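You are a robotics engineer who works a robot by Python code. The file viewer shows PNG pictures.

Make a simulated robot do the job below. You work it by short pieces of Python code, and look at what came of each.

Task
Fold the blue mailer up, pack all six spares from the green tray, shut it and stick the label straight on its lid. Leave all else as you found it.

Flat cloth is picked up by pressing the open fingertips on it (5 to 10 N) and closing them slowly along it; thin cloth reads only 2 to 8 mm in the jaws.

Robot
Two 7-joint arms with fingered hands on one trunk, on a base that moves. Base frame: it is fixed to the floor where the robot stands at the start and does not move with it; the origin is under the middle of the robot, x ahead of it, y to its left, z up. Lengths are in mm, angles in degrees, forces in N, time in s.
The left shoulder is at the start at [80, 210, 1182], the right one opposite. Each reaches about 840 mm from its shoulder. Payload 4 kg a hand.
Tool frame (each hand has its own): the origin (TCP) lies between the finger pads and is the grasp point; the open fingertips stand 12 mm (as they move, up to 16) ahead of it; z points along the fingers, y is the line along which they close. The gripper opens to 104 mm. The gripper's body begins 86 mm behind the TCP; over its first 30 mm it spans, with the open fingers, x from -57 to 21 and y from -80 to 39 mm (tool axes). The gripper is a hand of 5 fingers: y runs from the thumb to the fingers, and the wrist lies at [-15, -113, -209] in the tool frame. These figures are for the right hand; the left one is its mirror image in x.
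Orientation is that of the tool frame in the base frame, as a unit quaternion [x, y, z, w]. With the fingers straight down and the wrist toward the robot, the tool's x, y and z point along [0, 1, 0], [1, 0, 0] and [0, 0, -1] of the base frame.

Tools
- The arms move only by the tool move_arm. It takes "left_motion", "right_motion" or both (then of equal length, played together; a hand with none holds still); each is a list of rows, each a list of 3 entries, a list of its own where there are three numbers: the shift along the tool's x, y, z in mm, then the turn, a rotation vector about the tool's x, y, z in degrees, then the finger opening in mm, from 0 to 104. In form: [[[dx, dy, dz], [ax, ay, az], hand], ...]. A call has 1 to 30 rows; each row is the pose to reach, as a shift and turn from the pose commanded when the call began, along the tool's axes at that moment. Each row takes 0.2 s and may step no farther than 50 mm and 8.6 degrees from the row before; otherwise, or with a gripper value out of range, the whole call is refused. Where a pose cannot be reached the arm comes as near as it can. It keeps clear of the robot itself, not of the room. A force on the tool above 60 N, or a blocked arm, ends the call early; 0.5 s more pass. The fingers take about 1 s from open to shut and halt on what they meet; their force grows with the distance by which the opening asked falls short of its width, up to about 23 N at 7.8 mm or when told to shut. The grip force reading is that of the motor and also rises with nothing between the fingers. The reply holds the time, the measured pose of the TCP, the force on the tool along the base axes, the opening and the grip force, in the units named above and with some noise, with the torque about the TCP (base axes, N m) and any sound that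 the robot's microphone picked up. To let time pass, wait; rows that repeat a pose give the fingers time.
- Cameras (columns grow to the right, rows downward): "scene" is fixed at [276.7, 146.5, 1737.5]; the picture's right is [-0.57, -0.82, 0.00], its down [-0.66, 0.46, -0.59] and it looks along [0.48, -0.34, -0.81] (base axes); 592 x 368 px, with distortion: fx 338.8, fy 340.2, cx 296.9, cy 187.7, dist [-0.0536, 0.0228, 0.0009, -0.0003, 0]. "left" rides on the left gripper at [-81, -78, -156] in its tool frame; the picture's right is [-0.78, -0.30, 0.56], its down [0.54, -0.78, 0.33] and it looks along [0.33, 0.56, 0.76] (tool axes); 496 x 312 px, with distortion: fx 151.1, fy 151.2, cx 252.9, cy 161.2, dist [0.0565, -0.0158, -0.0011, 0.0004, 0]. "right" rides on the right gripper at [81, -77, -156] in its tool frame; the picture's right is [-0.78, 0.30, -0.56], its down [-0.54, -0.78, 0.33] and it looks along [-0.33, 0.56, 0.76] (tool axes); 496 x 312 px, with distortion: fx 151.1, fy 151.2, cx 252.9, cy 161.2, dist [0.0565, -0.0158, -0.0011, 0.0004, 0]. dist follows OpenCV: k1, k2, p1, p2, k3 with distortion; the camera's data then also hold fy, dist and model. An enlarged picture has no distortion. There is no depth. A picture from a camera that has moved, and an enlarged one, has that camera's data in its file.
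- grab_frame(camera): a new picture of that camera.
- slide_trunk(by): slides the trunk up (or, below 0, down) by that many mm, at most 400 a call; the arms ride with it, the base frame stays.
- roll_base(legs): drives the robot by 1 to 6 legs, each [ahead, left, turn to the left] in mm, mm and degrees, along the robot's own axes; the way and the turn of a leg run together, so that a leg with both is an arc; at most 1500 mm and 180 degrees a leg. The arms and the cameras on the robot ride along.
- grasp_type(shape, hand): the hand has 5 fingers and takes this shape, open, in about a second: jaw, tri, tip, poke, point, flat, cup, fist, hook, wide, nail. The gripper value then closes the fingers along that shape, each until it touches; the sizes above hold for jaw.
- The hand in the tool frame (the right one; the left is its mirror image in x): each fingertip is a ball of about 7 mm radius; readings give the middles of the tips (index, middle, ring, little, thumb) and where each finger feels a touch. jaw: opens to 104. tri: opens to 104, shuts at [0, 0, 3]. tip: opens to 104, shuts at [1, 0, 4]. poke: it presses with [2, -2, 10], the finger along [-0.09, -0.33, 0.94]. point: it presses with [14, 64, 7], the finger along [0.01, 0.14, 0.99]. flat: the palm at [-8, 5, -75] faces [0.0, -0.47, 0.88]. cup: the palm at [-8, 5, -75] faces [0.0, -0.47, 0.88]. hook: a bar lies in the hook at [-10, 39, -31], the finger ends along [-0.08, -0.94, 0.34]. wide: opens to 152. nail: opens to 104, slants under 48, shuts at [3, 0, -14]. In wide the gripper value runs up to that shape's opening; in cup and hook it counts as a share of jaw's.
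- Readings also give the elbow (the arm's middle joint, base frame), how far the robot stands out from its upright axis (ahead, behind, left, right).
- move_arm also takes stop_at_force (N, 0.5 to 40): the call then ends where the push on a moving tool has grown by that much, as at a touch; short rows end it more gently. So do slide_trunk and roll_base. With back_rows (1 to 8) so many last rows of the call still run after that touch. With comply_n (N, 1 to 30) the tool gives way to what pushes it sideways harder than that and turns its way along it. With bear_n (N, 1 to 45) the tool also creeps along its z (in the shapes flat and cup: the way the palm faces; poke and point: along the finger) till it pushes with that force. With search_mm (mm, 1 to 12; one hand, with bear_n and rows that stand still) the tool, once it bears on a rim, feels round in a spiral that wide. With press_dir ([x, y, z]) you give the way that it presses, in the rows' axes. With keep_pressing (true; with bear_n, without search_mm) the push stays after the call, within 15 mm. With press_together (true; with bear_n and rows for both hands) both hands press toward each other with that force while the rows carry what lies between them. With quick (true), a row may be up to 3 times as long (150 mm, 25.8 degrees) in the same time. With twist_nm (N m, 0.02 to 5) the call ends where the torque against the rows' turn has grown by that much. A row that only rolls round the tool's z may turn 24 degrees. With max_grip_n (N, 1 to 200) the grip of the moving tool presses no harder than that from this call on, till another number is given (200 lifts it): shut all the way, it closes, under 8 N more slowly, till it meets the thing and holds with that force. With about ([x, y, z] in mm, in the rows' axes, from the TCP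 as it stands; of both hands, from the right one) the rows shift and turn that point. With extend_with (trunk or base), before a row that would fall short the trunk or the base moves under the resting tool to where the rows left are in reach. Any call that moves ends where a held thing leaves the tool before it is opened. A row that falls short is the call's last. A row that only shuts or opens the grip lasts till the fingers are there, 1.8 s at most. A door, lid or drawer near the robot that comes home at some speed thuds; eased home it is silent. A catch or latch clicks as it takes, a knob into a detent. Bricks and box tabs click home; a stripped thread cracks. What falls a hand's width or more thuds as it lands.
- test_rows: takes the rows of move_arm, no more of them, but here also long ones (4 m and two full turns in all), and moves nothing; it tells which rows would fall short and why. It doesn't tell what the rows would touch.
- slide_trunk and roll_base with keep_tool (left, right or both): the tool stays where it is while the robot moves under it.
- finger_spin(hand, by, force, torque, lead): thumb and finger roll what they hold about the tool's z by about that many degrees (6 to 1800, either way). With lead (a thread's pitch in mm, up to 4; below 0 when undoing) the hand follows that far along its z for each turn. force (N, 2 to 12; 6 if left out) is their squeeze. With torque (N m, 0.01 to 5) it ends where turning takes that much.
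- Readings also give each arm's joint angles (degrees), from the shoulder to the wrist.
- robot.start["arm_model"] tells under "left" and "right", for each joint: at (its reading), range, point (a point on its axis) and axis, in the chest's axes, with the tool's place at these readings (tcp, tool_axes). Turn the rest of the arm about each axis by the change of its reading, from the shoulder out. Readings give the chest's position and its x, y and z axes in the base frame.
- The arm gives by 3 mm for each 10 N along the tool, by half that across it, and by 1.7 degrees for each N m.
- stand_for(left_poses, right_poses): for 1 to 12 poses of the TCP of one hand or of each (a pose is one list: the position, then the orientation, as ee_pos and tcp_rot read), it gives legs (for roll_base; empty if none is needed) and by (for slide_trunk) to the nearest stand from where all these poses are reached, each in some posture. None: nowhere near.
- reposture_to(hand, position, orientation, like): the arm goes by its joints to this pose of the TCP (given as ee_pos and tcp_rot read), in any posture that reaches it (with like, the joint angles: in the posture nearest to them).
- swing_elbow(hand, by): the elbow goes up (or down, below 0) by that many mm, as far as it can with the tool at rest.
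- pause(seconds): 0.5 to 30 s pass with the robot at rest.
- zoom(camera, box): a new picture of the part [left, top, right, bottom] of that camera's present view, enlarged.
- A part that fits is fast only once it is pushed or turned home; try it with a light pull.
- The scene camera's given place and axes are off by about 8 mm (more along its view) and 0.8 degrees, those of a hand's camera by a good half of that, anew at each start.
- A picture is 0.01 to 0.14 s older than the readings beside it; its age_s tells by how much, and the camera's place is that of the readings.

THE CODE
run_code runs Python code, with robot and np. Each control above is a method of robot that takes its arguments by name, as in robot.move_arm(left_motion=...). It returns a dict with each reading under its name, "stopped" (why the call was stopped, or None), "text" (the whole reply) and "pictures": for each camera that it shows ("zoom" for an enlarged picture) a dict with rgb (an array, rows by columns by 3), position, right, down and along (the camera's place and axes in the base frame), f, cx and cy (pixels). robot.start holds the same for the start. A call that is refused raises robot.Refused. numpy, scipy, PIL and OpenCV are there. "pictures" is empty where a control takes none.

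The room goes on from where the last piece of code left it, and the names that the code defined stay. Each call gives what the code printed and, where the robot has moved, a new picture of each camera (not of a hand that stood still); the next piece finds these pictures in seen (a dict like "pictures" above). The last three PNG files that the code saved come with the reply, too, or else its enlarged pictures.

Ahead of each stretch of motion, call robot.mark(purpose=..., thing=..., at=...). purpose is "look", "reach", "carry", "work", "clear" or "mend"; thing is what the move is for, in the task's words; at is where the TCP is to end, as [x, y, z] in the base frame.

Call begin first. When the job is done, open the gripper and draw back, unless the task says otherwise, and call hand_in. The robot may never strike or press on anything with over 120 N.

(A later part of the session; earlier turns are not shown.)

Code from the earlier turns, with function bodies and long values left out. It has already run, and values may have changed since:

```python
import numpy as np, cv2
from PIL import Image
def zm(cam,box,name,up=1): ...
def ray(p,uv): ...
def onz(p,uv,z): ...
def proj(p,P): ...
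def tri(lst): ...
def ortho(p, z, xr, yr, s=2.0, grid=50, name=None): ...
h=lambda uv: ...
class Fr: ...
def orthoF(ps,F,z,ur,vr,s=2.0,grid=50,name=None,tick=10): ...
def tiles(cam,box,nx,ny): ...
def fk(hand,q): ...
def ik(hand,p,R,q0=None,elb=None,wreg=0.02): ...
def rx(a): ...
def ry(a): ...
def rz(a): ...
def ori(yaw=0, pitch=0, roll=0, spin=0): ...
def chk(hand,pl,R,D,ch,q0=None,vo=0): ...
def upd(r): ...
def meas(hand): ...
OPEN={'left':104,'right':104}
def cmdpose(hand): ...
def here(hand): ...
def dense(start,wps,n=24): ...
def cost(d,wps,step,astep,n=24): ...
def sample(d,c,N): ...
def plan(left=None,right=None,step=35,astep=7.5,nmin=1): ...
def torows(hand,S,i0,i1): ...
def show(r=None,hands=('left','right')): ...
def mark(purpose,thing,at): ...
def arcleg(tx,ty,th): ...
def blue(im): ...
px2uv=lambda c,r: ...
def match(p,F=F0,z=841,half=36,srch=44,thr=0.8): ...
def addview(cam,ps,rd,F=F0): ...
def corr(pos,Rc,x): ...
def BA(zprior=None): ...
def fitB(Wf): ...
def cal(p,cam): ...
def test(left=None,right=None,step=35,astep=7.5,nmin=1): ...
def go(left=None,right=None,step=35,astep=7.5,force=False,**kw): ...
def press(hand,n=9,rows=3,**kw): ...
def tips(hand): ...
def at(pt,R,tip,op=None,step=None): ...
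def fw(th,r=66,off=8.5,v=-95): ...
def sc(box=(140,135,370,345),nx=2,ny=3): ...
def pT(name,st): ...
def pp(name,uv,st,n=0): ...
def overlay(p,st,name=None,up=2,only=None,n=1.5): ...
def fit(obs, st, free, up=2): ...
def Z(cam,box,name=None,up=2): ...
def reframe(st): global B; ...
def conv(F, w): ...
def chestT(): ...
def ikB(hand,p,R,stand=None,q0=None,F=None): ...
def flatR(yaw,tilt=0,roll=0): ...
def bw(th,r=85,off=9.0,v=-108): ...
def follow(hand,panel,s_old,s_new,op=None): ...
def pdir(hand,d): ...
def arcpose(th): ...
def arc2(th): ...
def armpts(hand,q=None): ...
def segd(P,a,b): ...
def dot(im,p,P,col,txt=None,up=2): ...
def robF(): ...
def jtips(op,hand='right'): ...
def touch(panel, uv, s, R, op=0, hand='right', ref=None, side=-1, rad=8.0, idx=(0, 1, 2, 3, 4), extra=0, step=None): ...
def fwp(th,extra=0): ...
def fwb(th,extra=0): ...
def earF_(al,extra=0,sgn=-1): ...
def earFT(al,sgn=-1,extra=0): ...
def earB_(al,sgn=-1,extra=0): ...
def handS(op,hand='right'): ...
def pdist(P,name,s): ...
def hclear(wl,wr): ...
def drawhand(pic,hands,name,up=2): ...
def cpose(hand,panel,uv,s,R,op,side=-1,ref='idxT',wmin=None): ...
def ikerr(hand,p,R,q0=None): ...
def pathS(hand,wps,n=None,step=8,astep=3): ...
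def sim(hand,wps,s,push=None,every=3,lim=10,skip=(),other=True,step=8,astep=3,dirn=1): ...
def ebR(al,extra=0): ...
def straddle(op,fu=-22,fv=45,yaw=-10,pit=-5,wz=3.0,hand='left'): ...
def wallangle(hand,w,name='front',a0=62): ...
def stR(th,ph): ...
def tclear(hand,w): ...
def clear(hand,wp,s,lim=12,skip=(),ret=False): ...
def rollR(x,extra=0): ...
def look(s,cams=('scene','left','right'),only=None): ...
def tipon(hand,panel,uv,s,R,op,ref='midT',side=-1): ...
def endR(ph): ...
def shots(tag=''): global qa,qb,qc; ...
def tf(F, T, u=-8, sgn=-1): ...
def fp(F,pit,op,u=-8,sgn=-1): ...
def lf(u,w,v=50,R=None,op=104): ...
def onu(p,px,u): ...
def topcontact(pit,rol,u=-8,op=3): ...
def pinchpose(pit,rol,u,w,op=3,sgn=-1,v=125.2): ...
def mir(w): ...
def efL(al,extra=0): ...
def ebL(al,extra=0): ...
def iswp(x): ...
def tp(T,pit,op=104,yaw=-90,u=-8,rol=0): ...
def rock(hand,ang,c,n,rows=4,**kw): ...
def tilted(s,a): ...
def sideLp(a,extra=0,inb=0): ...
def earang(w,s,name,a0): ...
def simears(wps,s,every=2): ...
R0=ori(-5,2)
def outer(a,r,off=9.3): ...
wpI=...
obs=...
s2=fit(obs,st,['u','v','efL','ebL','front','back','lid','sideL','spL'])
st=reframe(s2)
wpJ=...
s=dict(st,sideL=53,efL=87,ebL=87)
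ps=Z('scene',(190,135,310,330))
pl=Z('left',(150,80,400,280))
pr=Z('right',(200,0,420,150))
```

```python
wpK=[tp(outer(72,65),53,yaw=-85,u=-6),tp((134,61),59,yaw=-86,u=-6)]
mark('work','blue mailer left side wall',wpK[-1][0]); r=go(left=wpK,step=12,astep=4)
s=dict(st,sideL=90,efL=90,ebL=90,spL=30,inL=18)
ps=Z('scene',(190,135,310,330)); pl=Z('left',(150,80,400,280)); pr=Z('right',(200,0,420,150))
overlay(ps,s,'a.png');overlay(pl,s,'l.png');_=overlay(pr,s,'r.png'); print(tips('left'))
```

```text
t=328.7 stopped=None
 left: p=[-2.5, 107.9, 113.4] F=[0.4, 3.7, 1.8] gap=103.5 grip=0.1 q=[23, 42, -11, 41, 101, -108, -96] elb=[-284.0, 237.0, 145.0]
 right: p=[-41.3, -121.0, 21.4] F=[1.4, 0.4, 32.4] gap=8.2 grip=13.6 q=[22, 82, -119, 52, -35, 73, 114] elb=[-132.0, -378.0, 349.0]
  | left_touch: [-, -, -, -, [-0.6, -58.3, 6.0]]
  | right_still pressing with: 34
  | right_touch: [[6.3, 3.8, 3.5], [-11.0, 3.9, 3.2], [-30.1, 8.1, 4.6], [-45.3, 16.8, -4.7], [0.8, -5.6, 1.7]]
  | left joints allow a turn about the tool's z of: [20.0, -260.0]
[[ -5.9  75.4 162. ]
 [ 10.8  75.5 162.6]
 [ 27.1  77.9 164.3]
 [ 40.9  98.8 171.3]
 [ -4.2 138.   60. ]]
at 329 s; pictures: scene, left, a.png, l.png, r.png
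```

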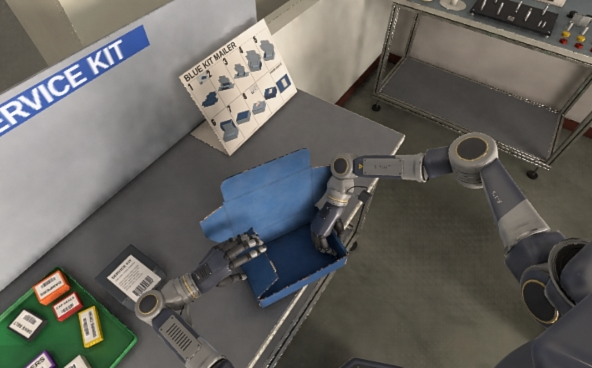

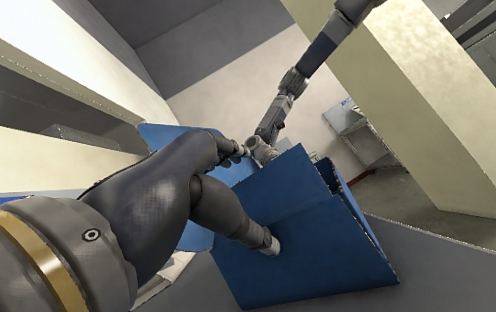

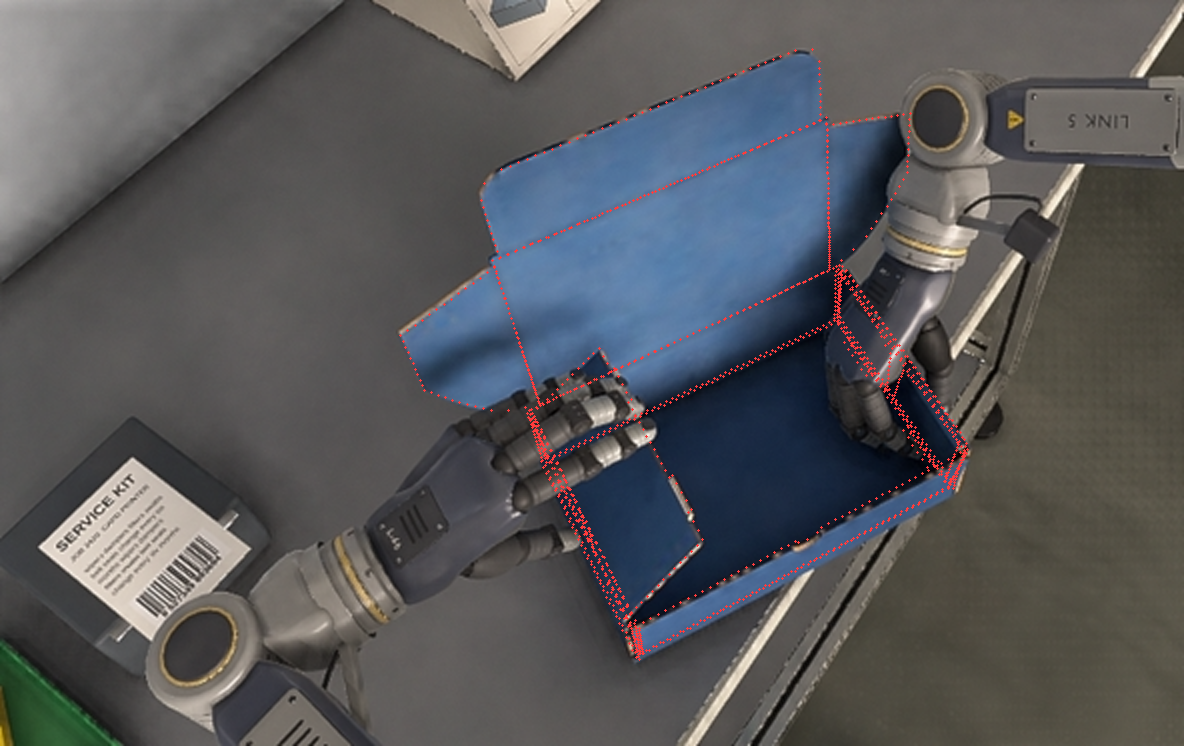

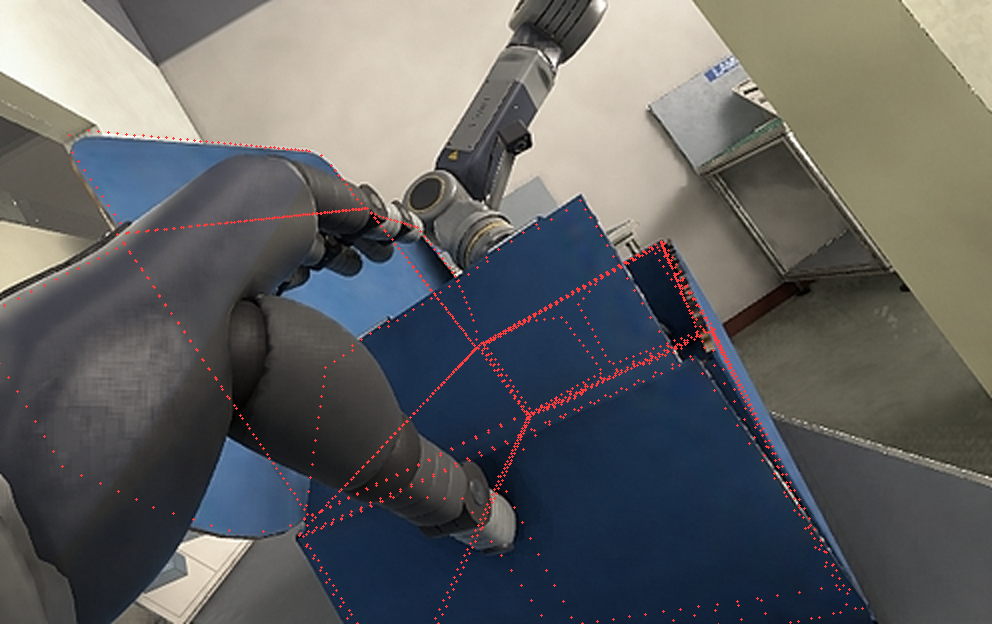

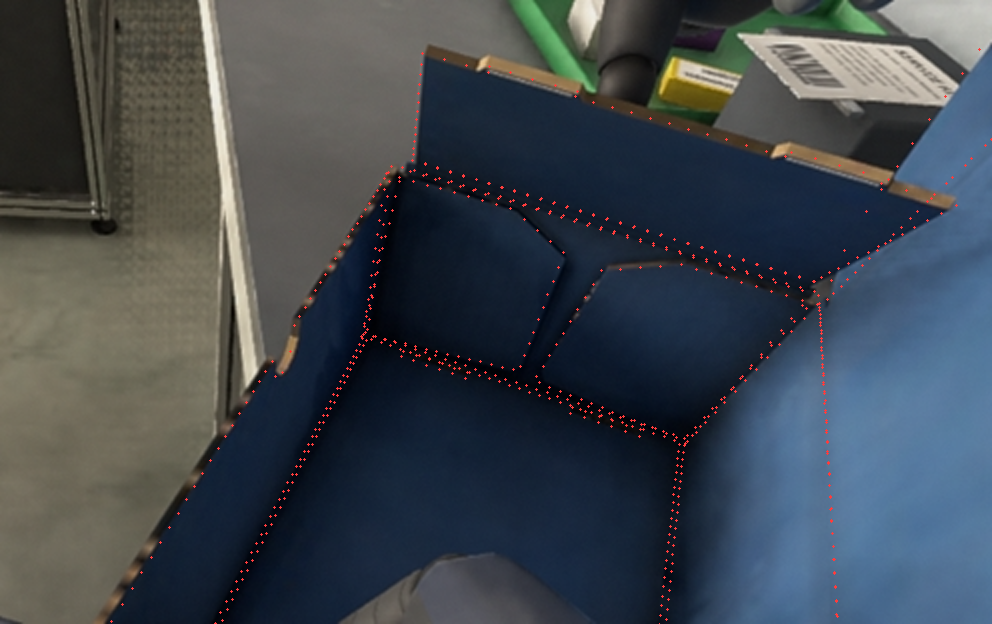

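```python
st.update(sideL=90,efL=90,ebL=90,spL=30,inL=18)
def simroll(wps,s,every=2,b0=48):
    (P,Q,O),N=pathS('left',wps,step=5,astep=2.5); b=b0
    for i in range(N):
        w=(P[i],Q[i].as_matrix(),O[i]); S,r,Nn=handS(O[i],'left'); X=S@w[1].T+w[0]; m=np.array([not n.startswith('thb') for n in Nn])
        while b<182:
            ss=dict(s,spL=min(b*0.55,90),inL=b-min(b*0.55,90)); d,cp,sg=pdist(X[m],'inL',ss); d=d-r[m]
            if d.min()>-0.2: break
            b+=1
        j=d.argmin()
        if i%every==0 or i==N-1: print(i,P[i].round(0).astype(int).tolist(),round(O[i]),'pit',round(np.degrees(np.arcsin(w[1][2,1]))),'b',b,Nn[m][j],round(d[j],1),'r',round(cp[j][1]-209.5),{k:v[:2] for k,v in clear('left',w,ss,6,('inL','efL','ebL')).items()},hclear(w,here('right'))[0])
def tfo(pit,op,T,u): return tp(T,pit,op=op,yaw=-90,u=u)
wpL=[tfo(59,76,(135.5,61),-14),tfo(56,51,(135.5,61),-24),tfo(38,51,(135,58),-34),tfo(24,51,(135,53),-39),tf((78,61),(135,46),-40,1),tf((84,45),(136,38),-40,1),tf((90,37),(137,34),-40,1),tf((98,31),(137,32),-40,1)]
for w in wpL:
    T=jtips(w[2],'left')@w[1].T+w[0]; print(round(w[2]),T[1].round(0),T[4].round(0))
simroll(wpL,st)
print(test(left=wpL,step=8,astep=3.5))
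```

```text
76 [ -3.  87. 138.] [-14. 136.  61.]
51 [-13.  97. 115.] [-24. 136.  61.]
51 [-23.  82.  97.] [-34. 135.  58.]
51 [-28.  74.  78.] [-39. 135.  53.]
44 [-29.  78.  61.] [-40. 135.  46.]
37 [-29.  84.  45.] [-40. 136.  38.]
32 [-29.  90.  37.] [-40. 137.  34.]
24 [-29.  98.  31.] [-40. 137.  32.]
0 [-6, 109, 110] 96 pit 59 b 48 midT 16.1 r 73 {'sideL': (-2.3, 'thbT')} 167.9
2 [-12, 113, 103] 80 pit 59 b 48 midT 8.4 r 70 {'sideL': (-2.3, 'thbT')} 169.3
4 [-19, 116, 96] 64 pit 58 b 48 midT 2.1 r 56 {'sideL': (-2.2, 'thbT')} 171.1
6 [-24, 118, 90] 51 pit 55 b 54 midT 0.5 r 42 {'sideL': (-2.3, 'thbT')} 173.0
8 [-27, 116, 87] 51 pit 50 b 62 midT 0.6 r 42 {'sideL': (-2.2, 'thbT')} 168.0
10 [-30, 114, 84] 51 pit 45 b 69 midT -0.1 r 43 {'sideL': (-2.3, 'thbT')} 163.2
12 [-33, 111, 82] 51 pit 40 b 77 midT 0.4 r 44 {'sideL': (-2.6, 'thbT')} 158.7
14 [-35, 109, 78] 51 pit 35 b 85 midT 0.6 r 45 {'sideL': (-2.7, 'thbT')} 154.9
16 [-37, 108, 74] 51 pit 30 b 93 midT 0.5 r 46 {'sideL': (-2.6, 'thbT')} 151.5
18 [-39, 106, 70] 51 pit 25 b 100 midT 0.0 r 48 {'sideL': (-2.7, 'thbT')} 148.0
20 [-39, 106, 63] 48 pit 20 b 112 midT 0.5 r 47 {'sideL': (-2.7, 'thbT')} 148.2
22 [-40, 107, 55] 43 pit 15 b 125 midT 0.6 r 47 {'sideL': (-2.7, 'thbT')} 148.7
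24 [-40, 110, 47] 39 pit 10 b 138 midT 0.4 r 49 {'sideL': (-1.9, 'thbT')} 150.6
26 [-40, 113, 39] 32 pit 5 b 151 midT 0.4 r 51 {'sideL': (-0.8, 'thbT')} 151.9
28 [-40, 117, 35] 24 pit 0 b 162 midT 0.4 r 51 {'sideL': (-0.8, 'thbT')} 154.4
(True, '21 rows: every row is in reach')
at 329 s; pictures: scene
```

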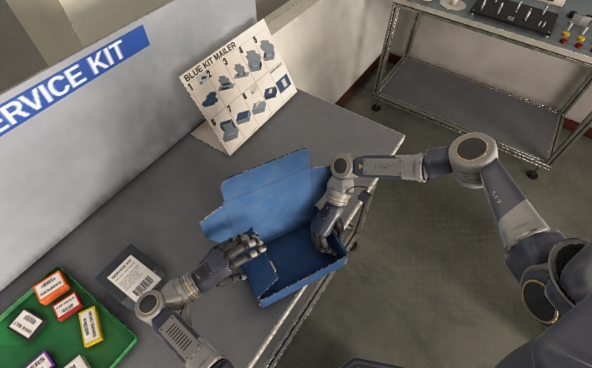

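```python
mark('work','blue mailer left inner wall',wpL[3][0]); r=go(left=wpL[:4],step=9,astep=4.5)
s=dict(st,spL=55,inL=43)
ps=Z('scene',(190,135,310,330)); pl=Z('left',(150,80,400,280)); pr=Z('right',(200,0,420,150))
overlay(ps,s,'a.png');overlay(pl,s,'l.png');_=overlay(pr,s,'r.png'); print(tips('left'))
```

```text
t=331.4 stopped=None
 left: p=[-40.8, 103.9, 70.7] F=[1.8, 0.1, 1.2] gap=78.3 grip=4.9 q=[28, 37, -24, 68, 78, -105, -84] elb=[-309.0, 244.0, 132.0]
 right: p=[-41.4, -121.2, 21.4] F=[1.3, 0.4, 32.8] gap=8.2 grip=13.7 q=[22, 82, -119, 52, -35, 73, 114] elb=[-129.0, -376.0, 350.0]
  | left_touch: [[-5.4, 43.3, 9.3], [11.6, 48.2, 12.1], -, -, [0.5, -34.9, 7.1]]
  | right_still pressing with: 34
  | right_touch: [[6.5, 3.8, 4.6], [-10.6, 3.8, 3.0], [-30.2, 7.8, 3.9], -, [0.2, -6.2, 1.4]]
  | left joints allow a turn about the tool's z of: [100.0, -150.0]
[[-46.2  61.2  85.7]
 [-30.1  59.4  86.5]
 [-13.5  64.6  87.3]
 [  0.8  68.7 100.8]
 [-40.8 139.5  50.5]]
at 331 s; pictures: scene, left, a.png, l.png, r.png
```

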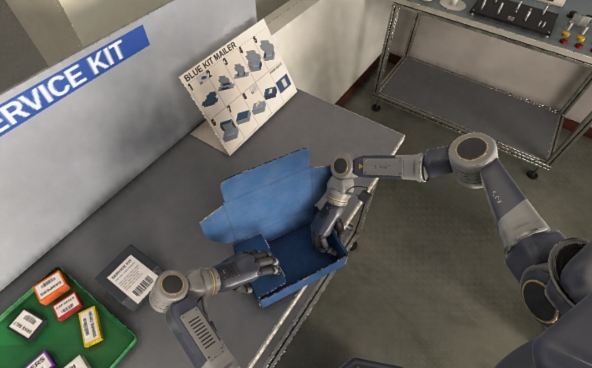

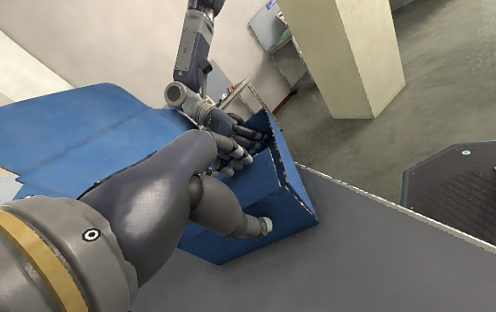

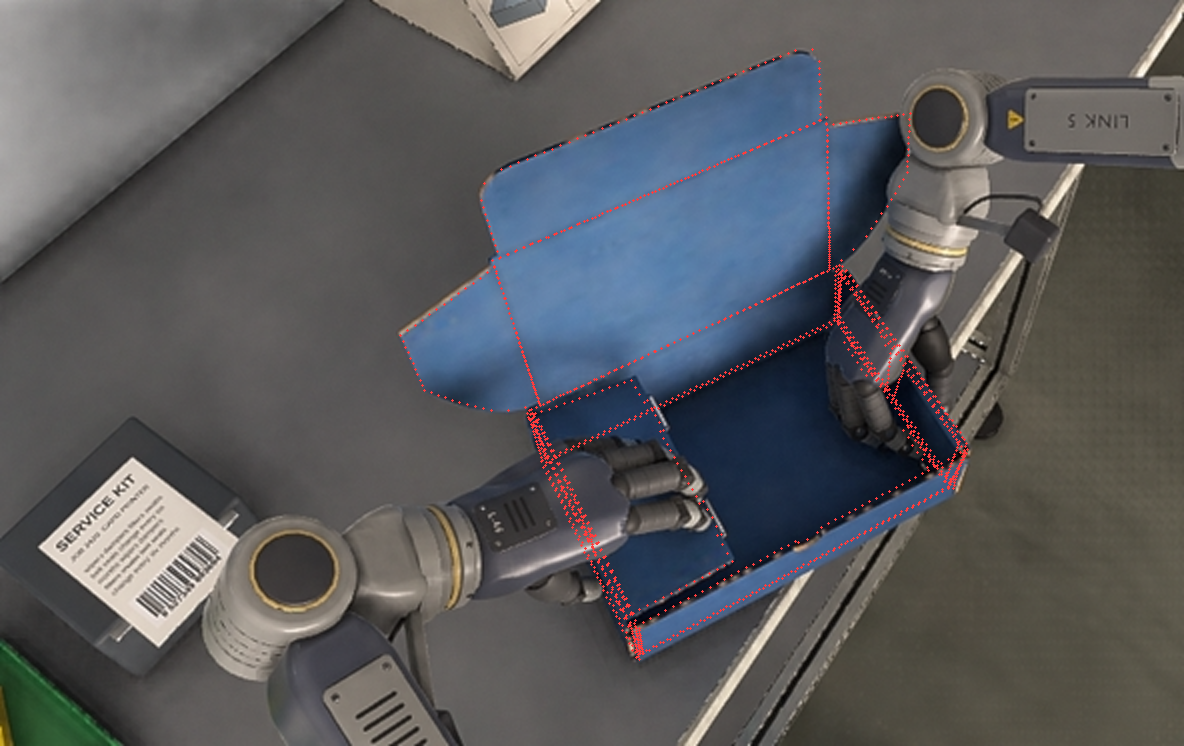

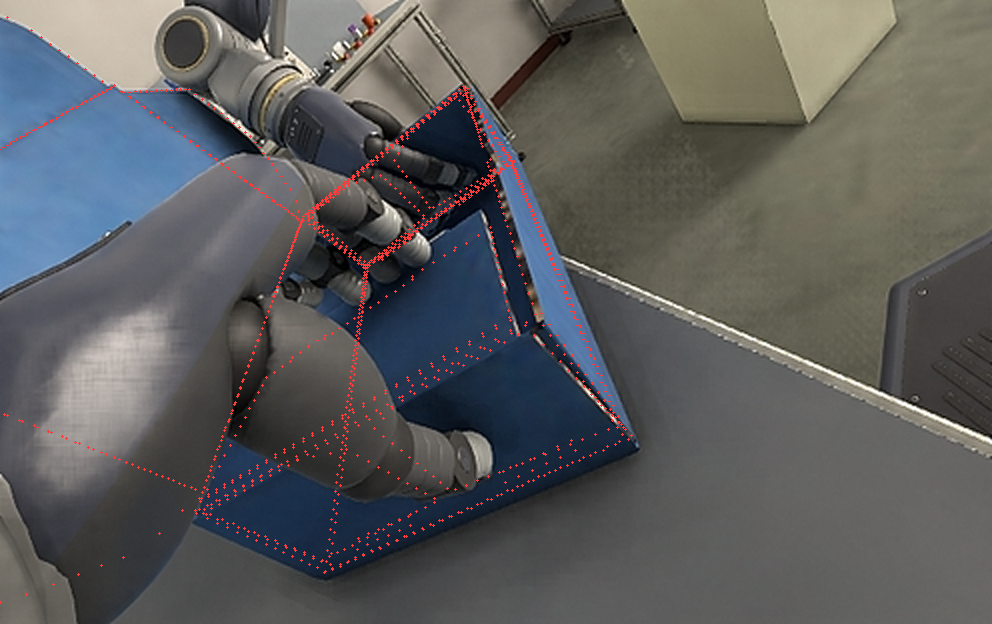

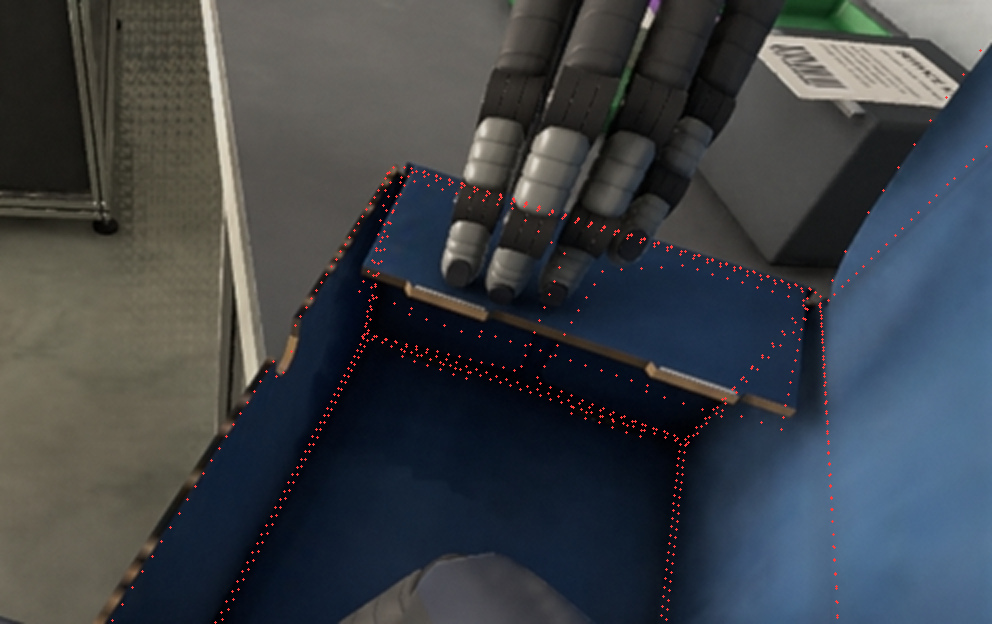

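```python
OPEN['left']=70
w=[tfo(23,51,(135,52),-39)+(2,),wpL[4]]
mark('work','blue mailer left inner wall',w[-1][0]); r=go(left=w,step=9,astep=4,max_grip_n=14,nmin=5)
s=dict(st,spL=70,inL=55)
ps=Z('scene',(190,135,310,330)); pl=Z('left',(150,80,400,280)); pr=Z('right',(200,0,420,150))
overlay(ps,s,'a.png');overlay(pl,s,'l.png');_=overlay(pr,s,'r.png'); print(tips('left'))
```

```text
t=332.9 stopped=None
 left: p=[-38.9, 107.3, 57.6] F=[-1.1, 1.1, 3.6] gap=59.7 grip=4.8 q=[28, 38, -27, 70, 71, -104, -82] elb=[-306.0, 251.0, 134.0]
 right: p=[-41.4, -121.2, 21.4] F=[1.9, 1.0, 31.7] gap=8.2 grip=14.3 q=[22, 82, -119, 52, -35, 73, 114] elb=[-129.0, -376.0, 350.0]
  | left_touch: [[-5.6, 34.4, 8.9], [12.5, 40.6, 12.0], -, -, [0.3, -27.9, 4.5]]
  | right_still pressing with: 34
  | right_touch: [[6.3, 4.4, 4.5], [-10.8, 3.6, 3.4], [-29.9, 8.1, 3.9], -, [0.8, -4.8, 2.2]]
  | left joints allow a turn about the tool's z of: [110.0, -160.0]
[[-44.8  69.3  64. ]
 [-28.2  67.7  64.6]
 [-12.2  73.   66.3]
 [  2.7  75.5  79.2]
 [-38.9 139.2  46. ]]
at 333 s; pictures: scene, left, a.png, l.png, r.png
```

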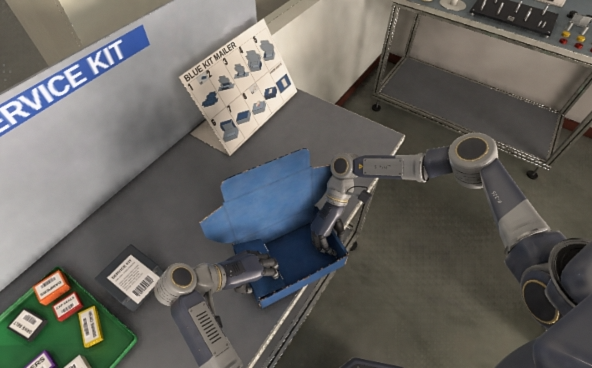

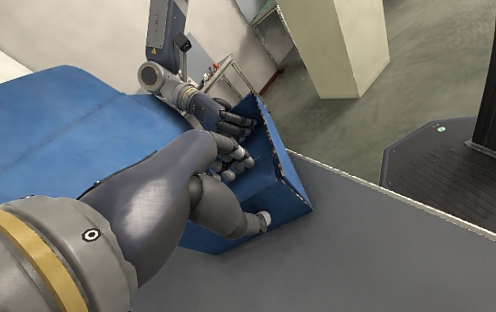

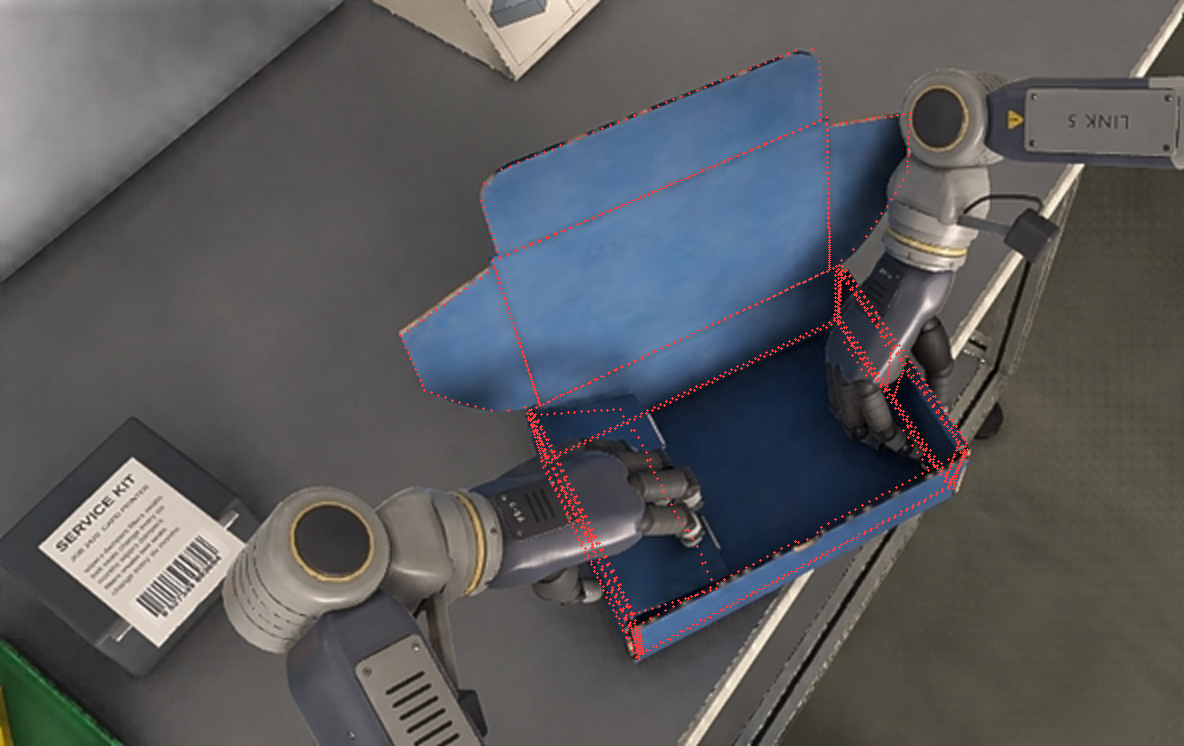

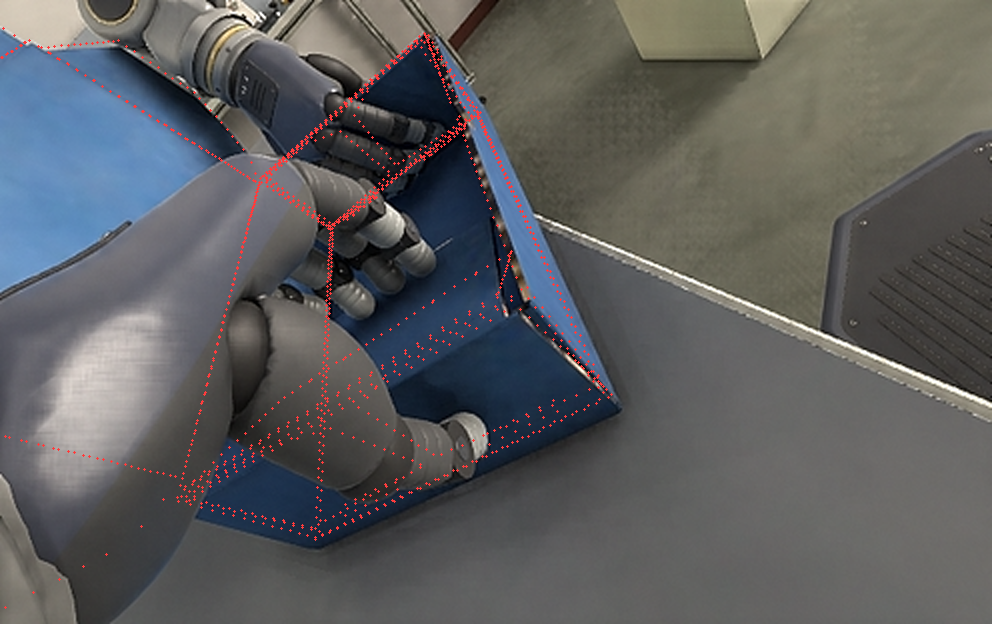

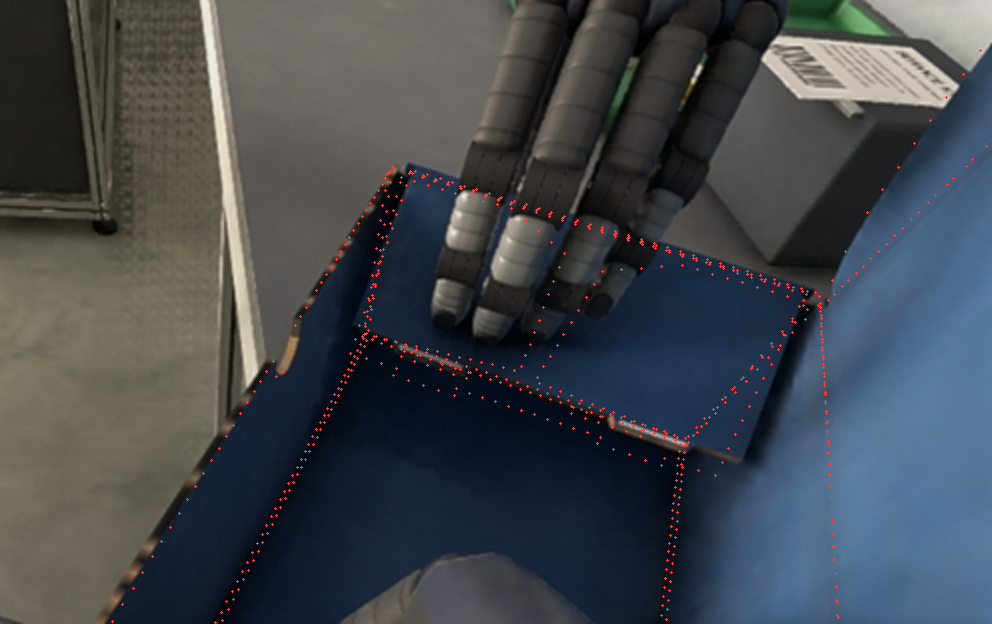

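```python
w=[tf((84,49),(136,41),-40,1),tf((91,41),(137,37),-40,1),tf((100,35),(137,35),-40,1)]
mark('work','blue mailer left inner wall',w[-1][0]); r=go(left=w,step=6,astep=3.5,hold=1)
s=dict(st,spL=85,inL=75)
ps=Z('scene',(190,135,310,330)); pl=Z('left',(150,80,400,280)); pr=Z('right',(200,0,420,150))
overlay(ps,s,'a.png');overlay(pl,s,'l.png');_=overlay(pr,s,'r.png'); print(tips('left'))
```

```text
t=334.6 stopped=None
 left: p=[-39.7, 116.6, 39.1] F=[0.6, -0.6, 1.3] gap=38.7 grip=6.1 q=[27, 38, -32, 75, 60, -103, -78] elb=[-305.0, 246.0, 137.0]
 right: p=[-41.4, -121.2, 21.4] F=[1.0, 2.8, 33.1] gap=8.2 grip=14.2 q=[22, 82, -119, 52, -35, 73, 114] elb=[-129.0, -376.0, 350.0]
  | left_touch: [[-5.6, 22.8, 7.1], [11.0, 24.4, 6.7], -, -, [-0.1, -15.6, 3.6]]
  | right_still pressing with: 34
  | right_touch: [[5.8, 4.2, 4.2], [-10.9, 4.4, 3.5], [-29.4, 8.1, 3.8], -, [0.5, -4.9, 1.9]]
  | left joints allow a turn about the tool's z of: [110.0, -160.0]
[[-46.1  88.   36.7]
 [-28.3  87.9  36.3]
 [-12.3  87.7  40.1]
 [  2.4  91.6  51.5]
 [-39.6 138.3  36.6]]
at 335 s; pictures: scene, left, a.png, l.png, r.png
```

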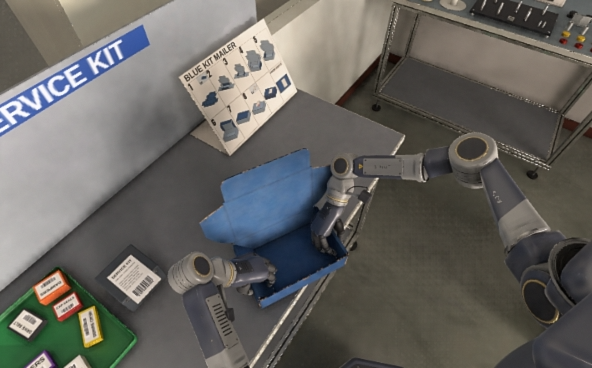

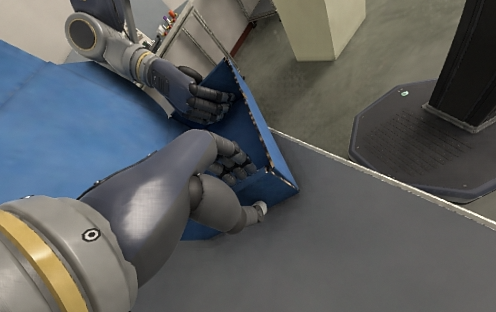

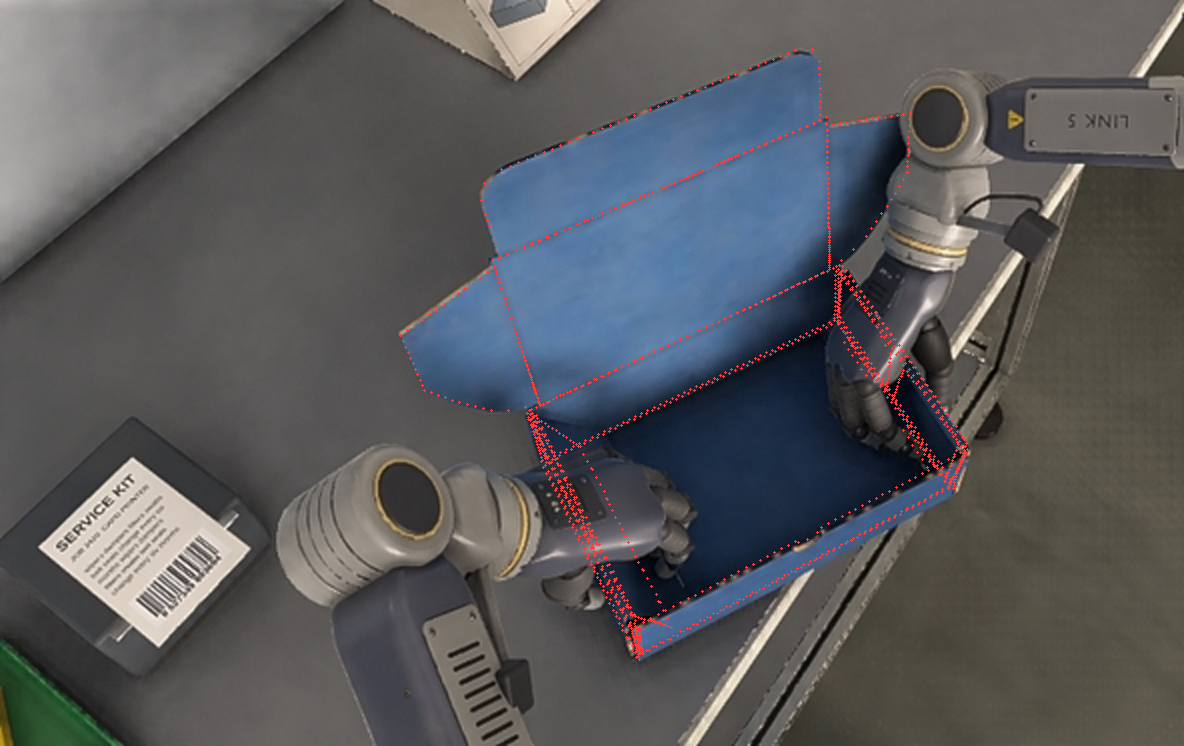

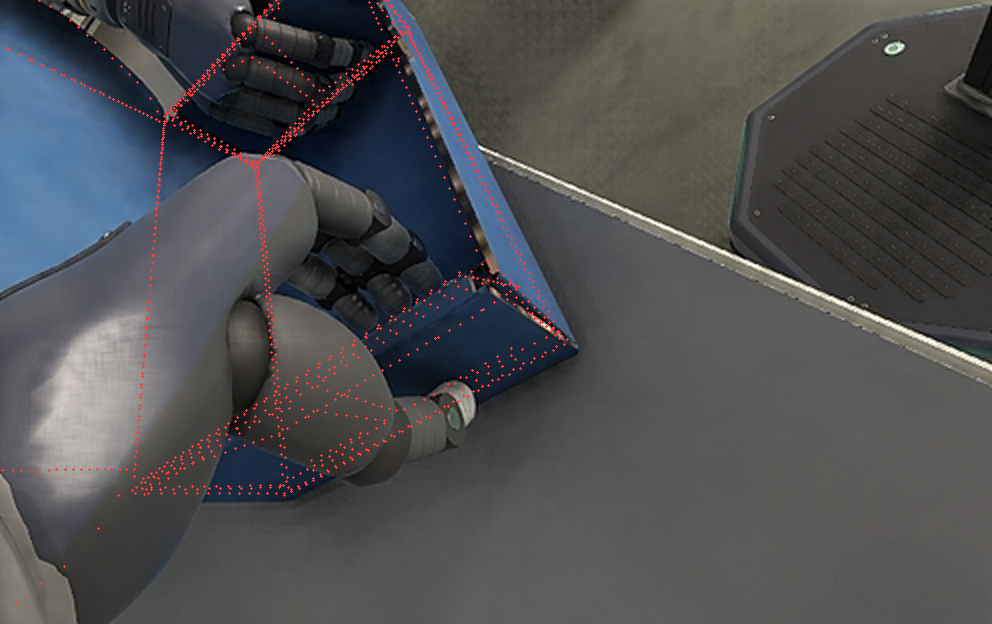

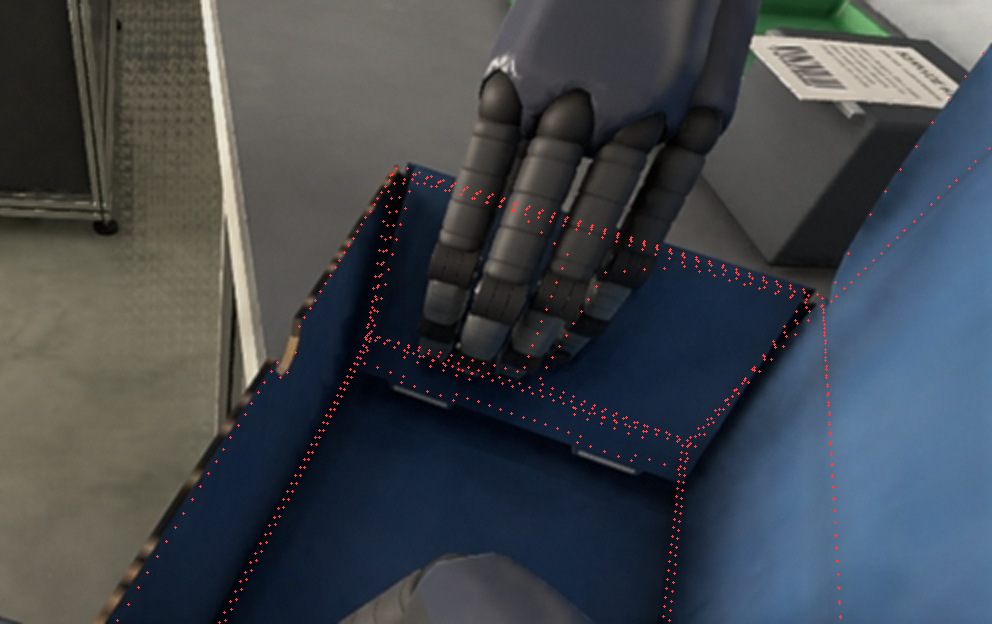

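```python
w=[pinchpose(0,8,-41,34,sgn=1,v=122),pinchpose(0,16,-42,34,sgn=1)]
w[0]=(w[0][0],w[0][1],4)
s=dict(st,spL=90,inL=90)
for rol,ww in [(16,34),(25,31),(29.5,31),(29.5,26),(29.5,22)]:
    x=pinchpose(0,rol,-42,ww,sgn=1); e=ikerr('left',x[0],x[1]); print(rol,ww,x[0].round(0),np.round(e[:3],1),e[3].round(0),{k:v[:3] for k,v in clear('left',(x[0],x[1],3),s,8,('efL','ebL')).items()})
print(test(left=w+[pinchpose(0,29.5,-42,24,sgn=1)],step=6,astep=4))
mark('work','blue mailer left inner wall',w[-1][0]); r=go(left=w,step=5,astep=4,hold=2)
ps=Z('scene',(190,135,310,330)); pl=Z('left',(150,80,400,280)); pr=Z('right',(220,20,420,150))
overlay(ps,s,'a.png');overlay(pl,s,'l.png');_=overlay(pr,s,'r.png'); print(tips('left'))
```

```text
16 34 [-38. 125.  37.] [ 0.   0.  25.6] [ 34.  65. -78.  56. 102. -89. -71.] {'sideL': (-3.6, 'thbT', [-39.0, 161.0]), 'spL': (5.1, 'lit0', [23.0, 210.0]), 'inL': (-2.5, 'midT', [-29.0, 256.0])}
25 31 [-38. 125.  33.] [ 0.   0.  20.3] [ 27.  68. -81.  42. 109. -95. -73.] {'sideL': (-3.6, 'thbT', [-39.0, 157.0]), 'spL': (0.1, 'lit0', [35.0, 210.0]), 'inL': (-2.5, 'midT', [-30.0, 261.0])}
29.5 31 [-38. 125.  33.] [ 0.   0.  16.7] [ 23.  69. -82.  34. 112. -98. -74.] {'sideL': (-3.6, 'thbT', [-39.0, 157.0]), 'spL': (-5.4, 'pa30', [42.0, 210.0]), 'inL': (-5.4, 'pa30', [42.0, 210.0]), 'flL': (2.6, 'cuf0', [257.0, 183.0])}
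29.5 26 [-38. 125.  28.] [ 0.   0.  16.8] [ 22.  68. -82.  33. 112. -98. -75.] {'base': (4.0, 'rngT', [-14.0, 115.0]), 'sideL': (-7.0, 'pa30', [43.0, 204.0]), 'spL': (-10.0, 'pa30', [42.0, 210.0]), 'inL': (-10.0, 'pa30', [42.0, 210.0]), 'flL': (2.2, 'cuf0', [252.0, 183.0]), 'table': (7.0, 'rngT')}
29.5 22 [-38. 125.  24.] [ 0.   0.  16.9] [ 22.  68. -81.  33. 111. -98. -75.] {'base': (0.0, 'rngT', [-14.0, 115.0]), 'sideL': (-10.5, 'pa30', [43.0, 204.0]), 'spL': (-12.6, 'pa30', [42.0, 210.0]), 'inL': (-12.6, 'pa30', [42.0, 210.0]), 'flL': (1.8, 'cuf0', [248.0, 183.0]), 'table': (3.0, 'rngT')}
(True, '8 rows: every row is in reach')
t=336.2 stopped=None
 left: p=[-38.6, 124.3, 36.0] F=[1.0, -0.7, 2.7] gap=26.9 grip=14.1 q=[21, 48, -32, 56, 63, -109, -74] elb=[-260.0, 249.0, 166.0]
 right: p=[-41.4, -121.2, 21.4] F=[2.0, 2.3, 32.3] gap=8.2 grip=13.8 q=[22, 82, -119, 52, -35, 73, 114] elb=[-129.0, -376.0, 350.0]
  | left_mean force: [-0.08, -0.64, 2.75]
  | left_touch: [[-6.2, 14.2, 4.7], [12.0, 16.8, 5.2], [28.5, 17.7, 2.1], [43.1, 14.9, -10.6], [-0.8, -8.3, 2.1]]
  | right_mean force: [1.8, 2.03, 32.65]
  | right_still pressing with: 34
  | right_touch: [[6.0, 4.3, 4.2], [-11.6, 4.1, 2.0], [-30.0, 8.2, 4.2], -, [0.7, -5.1, 1.6]]
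  | left joints allow a turn about the tool's z of: [40.0, -140.0]
[[-44.7 104.3  35.2]
 [-29.1 102.4  30.7]
 [-12.4 101.8  28.3]
 [  5.7 104.9  35.5]
 [-40.5 137.5  35.4]]
at 336 s; pictures: scene, left, a.png, l.png, r.png
```

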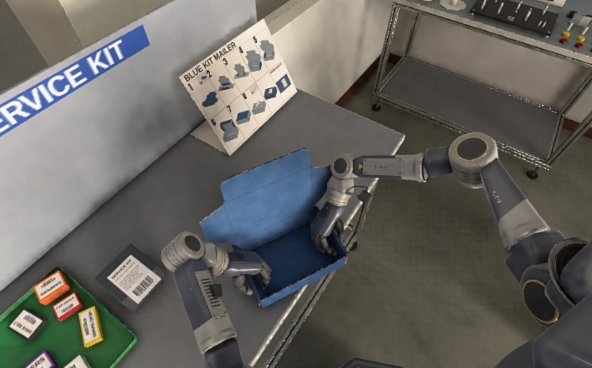

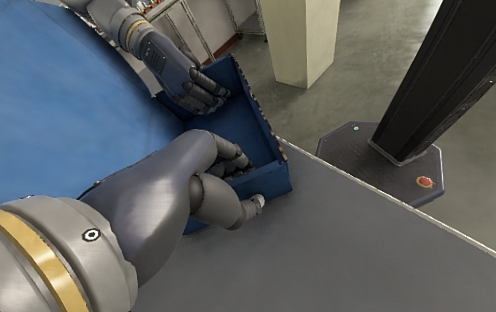

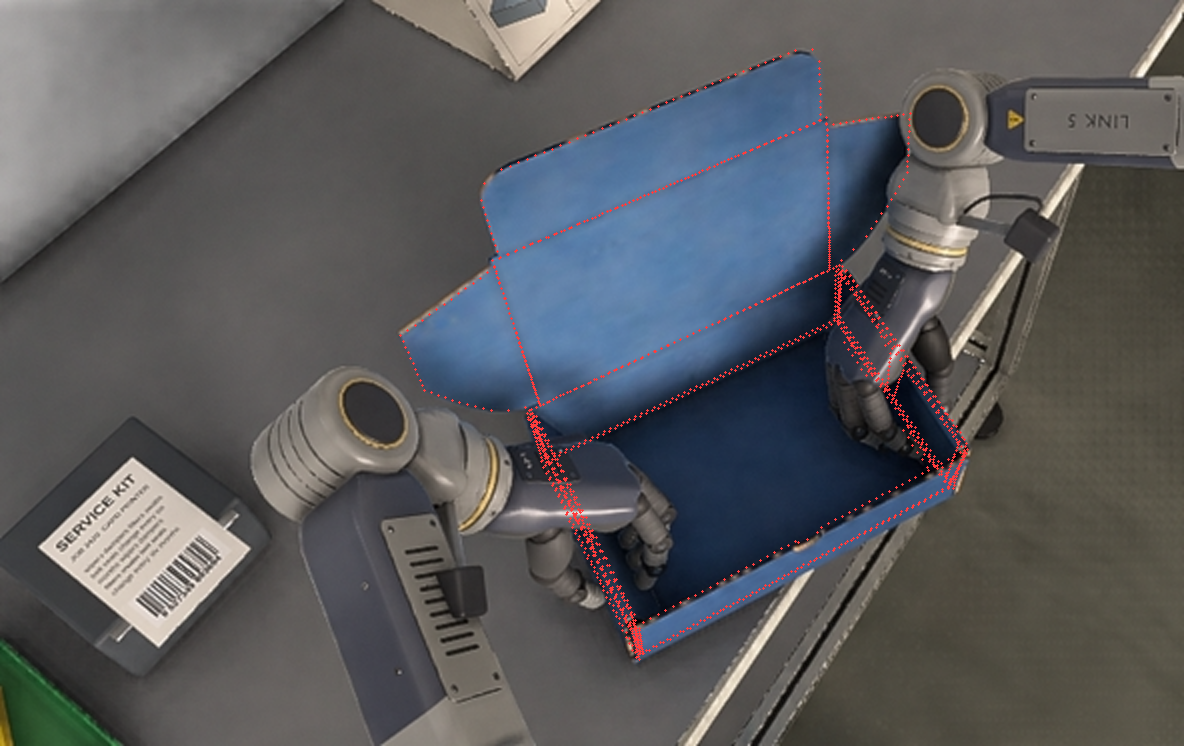

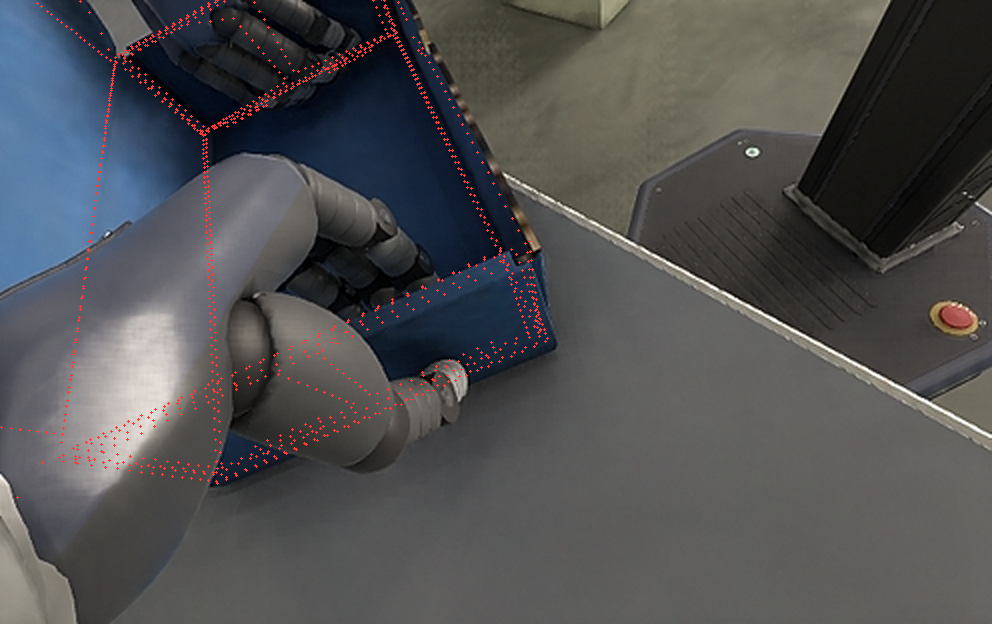

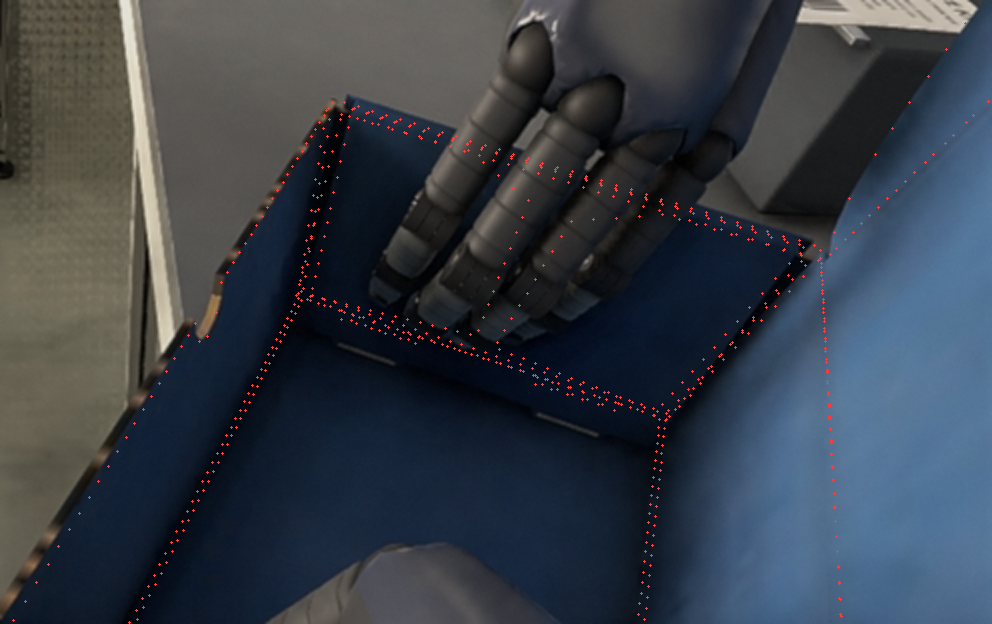

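```python
r=upd(robot.move_arm(left_motion=[[[0,0,0],[0,0,0],0]]*3,max_grip_n=200)); show(r)
ps=Z('scene',(215,225,300,320)); pl=Z('left',(220,130,340,220)); pr=Z('right',(240,30,400,140))
for p_,n in ((ps,'a.png'),(pl,'l.png'),(pr,'r.png')): Image.fromarray(p_['rgb']).resize((p_['rgb'].shape[1]*2,p_['rgb'].shape[0]*2),Image.LANCZOS).save(n)
print(tips('left'))
```

```text
t=337.2 stopped=None
 left: p=[-38.0, 125.0, 35.3] F=[0.2, -0.4, 3.3] gap=23.2 grip=23.1 q=[21, 48, -32, 56, 63, -109, -74] elb=[-260.0, 247.0, 166.0]
 right: p=[-41.4, -121.2, 21.4] F=[2.0, 1.6, 32.5] gap=8.2 grip=14.3 q=[22, 82, -119, 52, -35, 73, 114] elb=[-129.0, -376.0, 350.0]
  | left_mean force: [0.7, -0.41, 3.03]
  | left_touch: [[-4.7, 13.8, 4.6], [12.1, 15.9, 6.4], [27.8, 15.5, 0.5], [42.8, 13.9, -11.1], [-1.3, -8.2, 1.4]]
  | right_mean force: [1.65, 2.25, 32.5]
  | right_still pressing with: 34
  | right_touch: [[6.8, 4.4, 3.6], [-11.3, 5.0, 2.9], [-30.1, 7.8, 3.9], -, [1.0, -5.3, 1.6]]
  | left joints allow a turn about the tool's z of: [40.0, -140.0]
[[-44.5 107.5  34.7]
 [-28.3 104.5  29.6]
 [-12.3 103.5  27.4]
 [  5.  106.5  35.4]
 [-39.2 137.9  33.5]]
at 337 s; pictures: scene, left, a.png, l.png, r.png
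```

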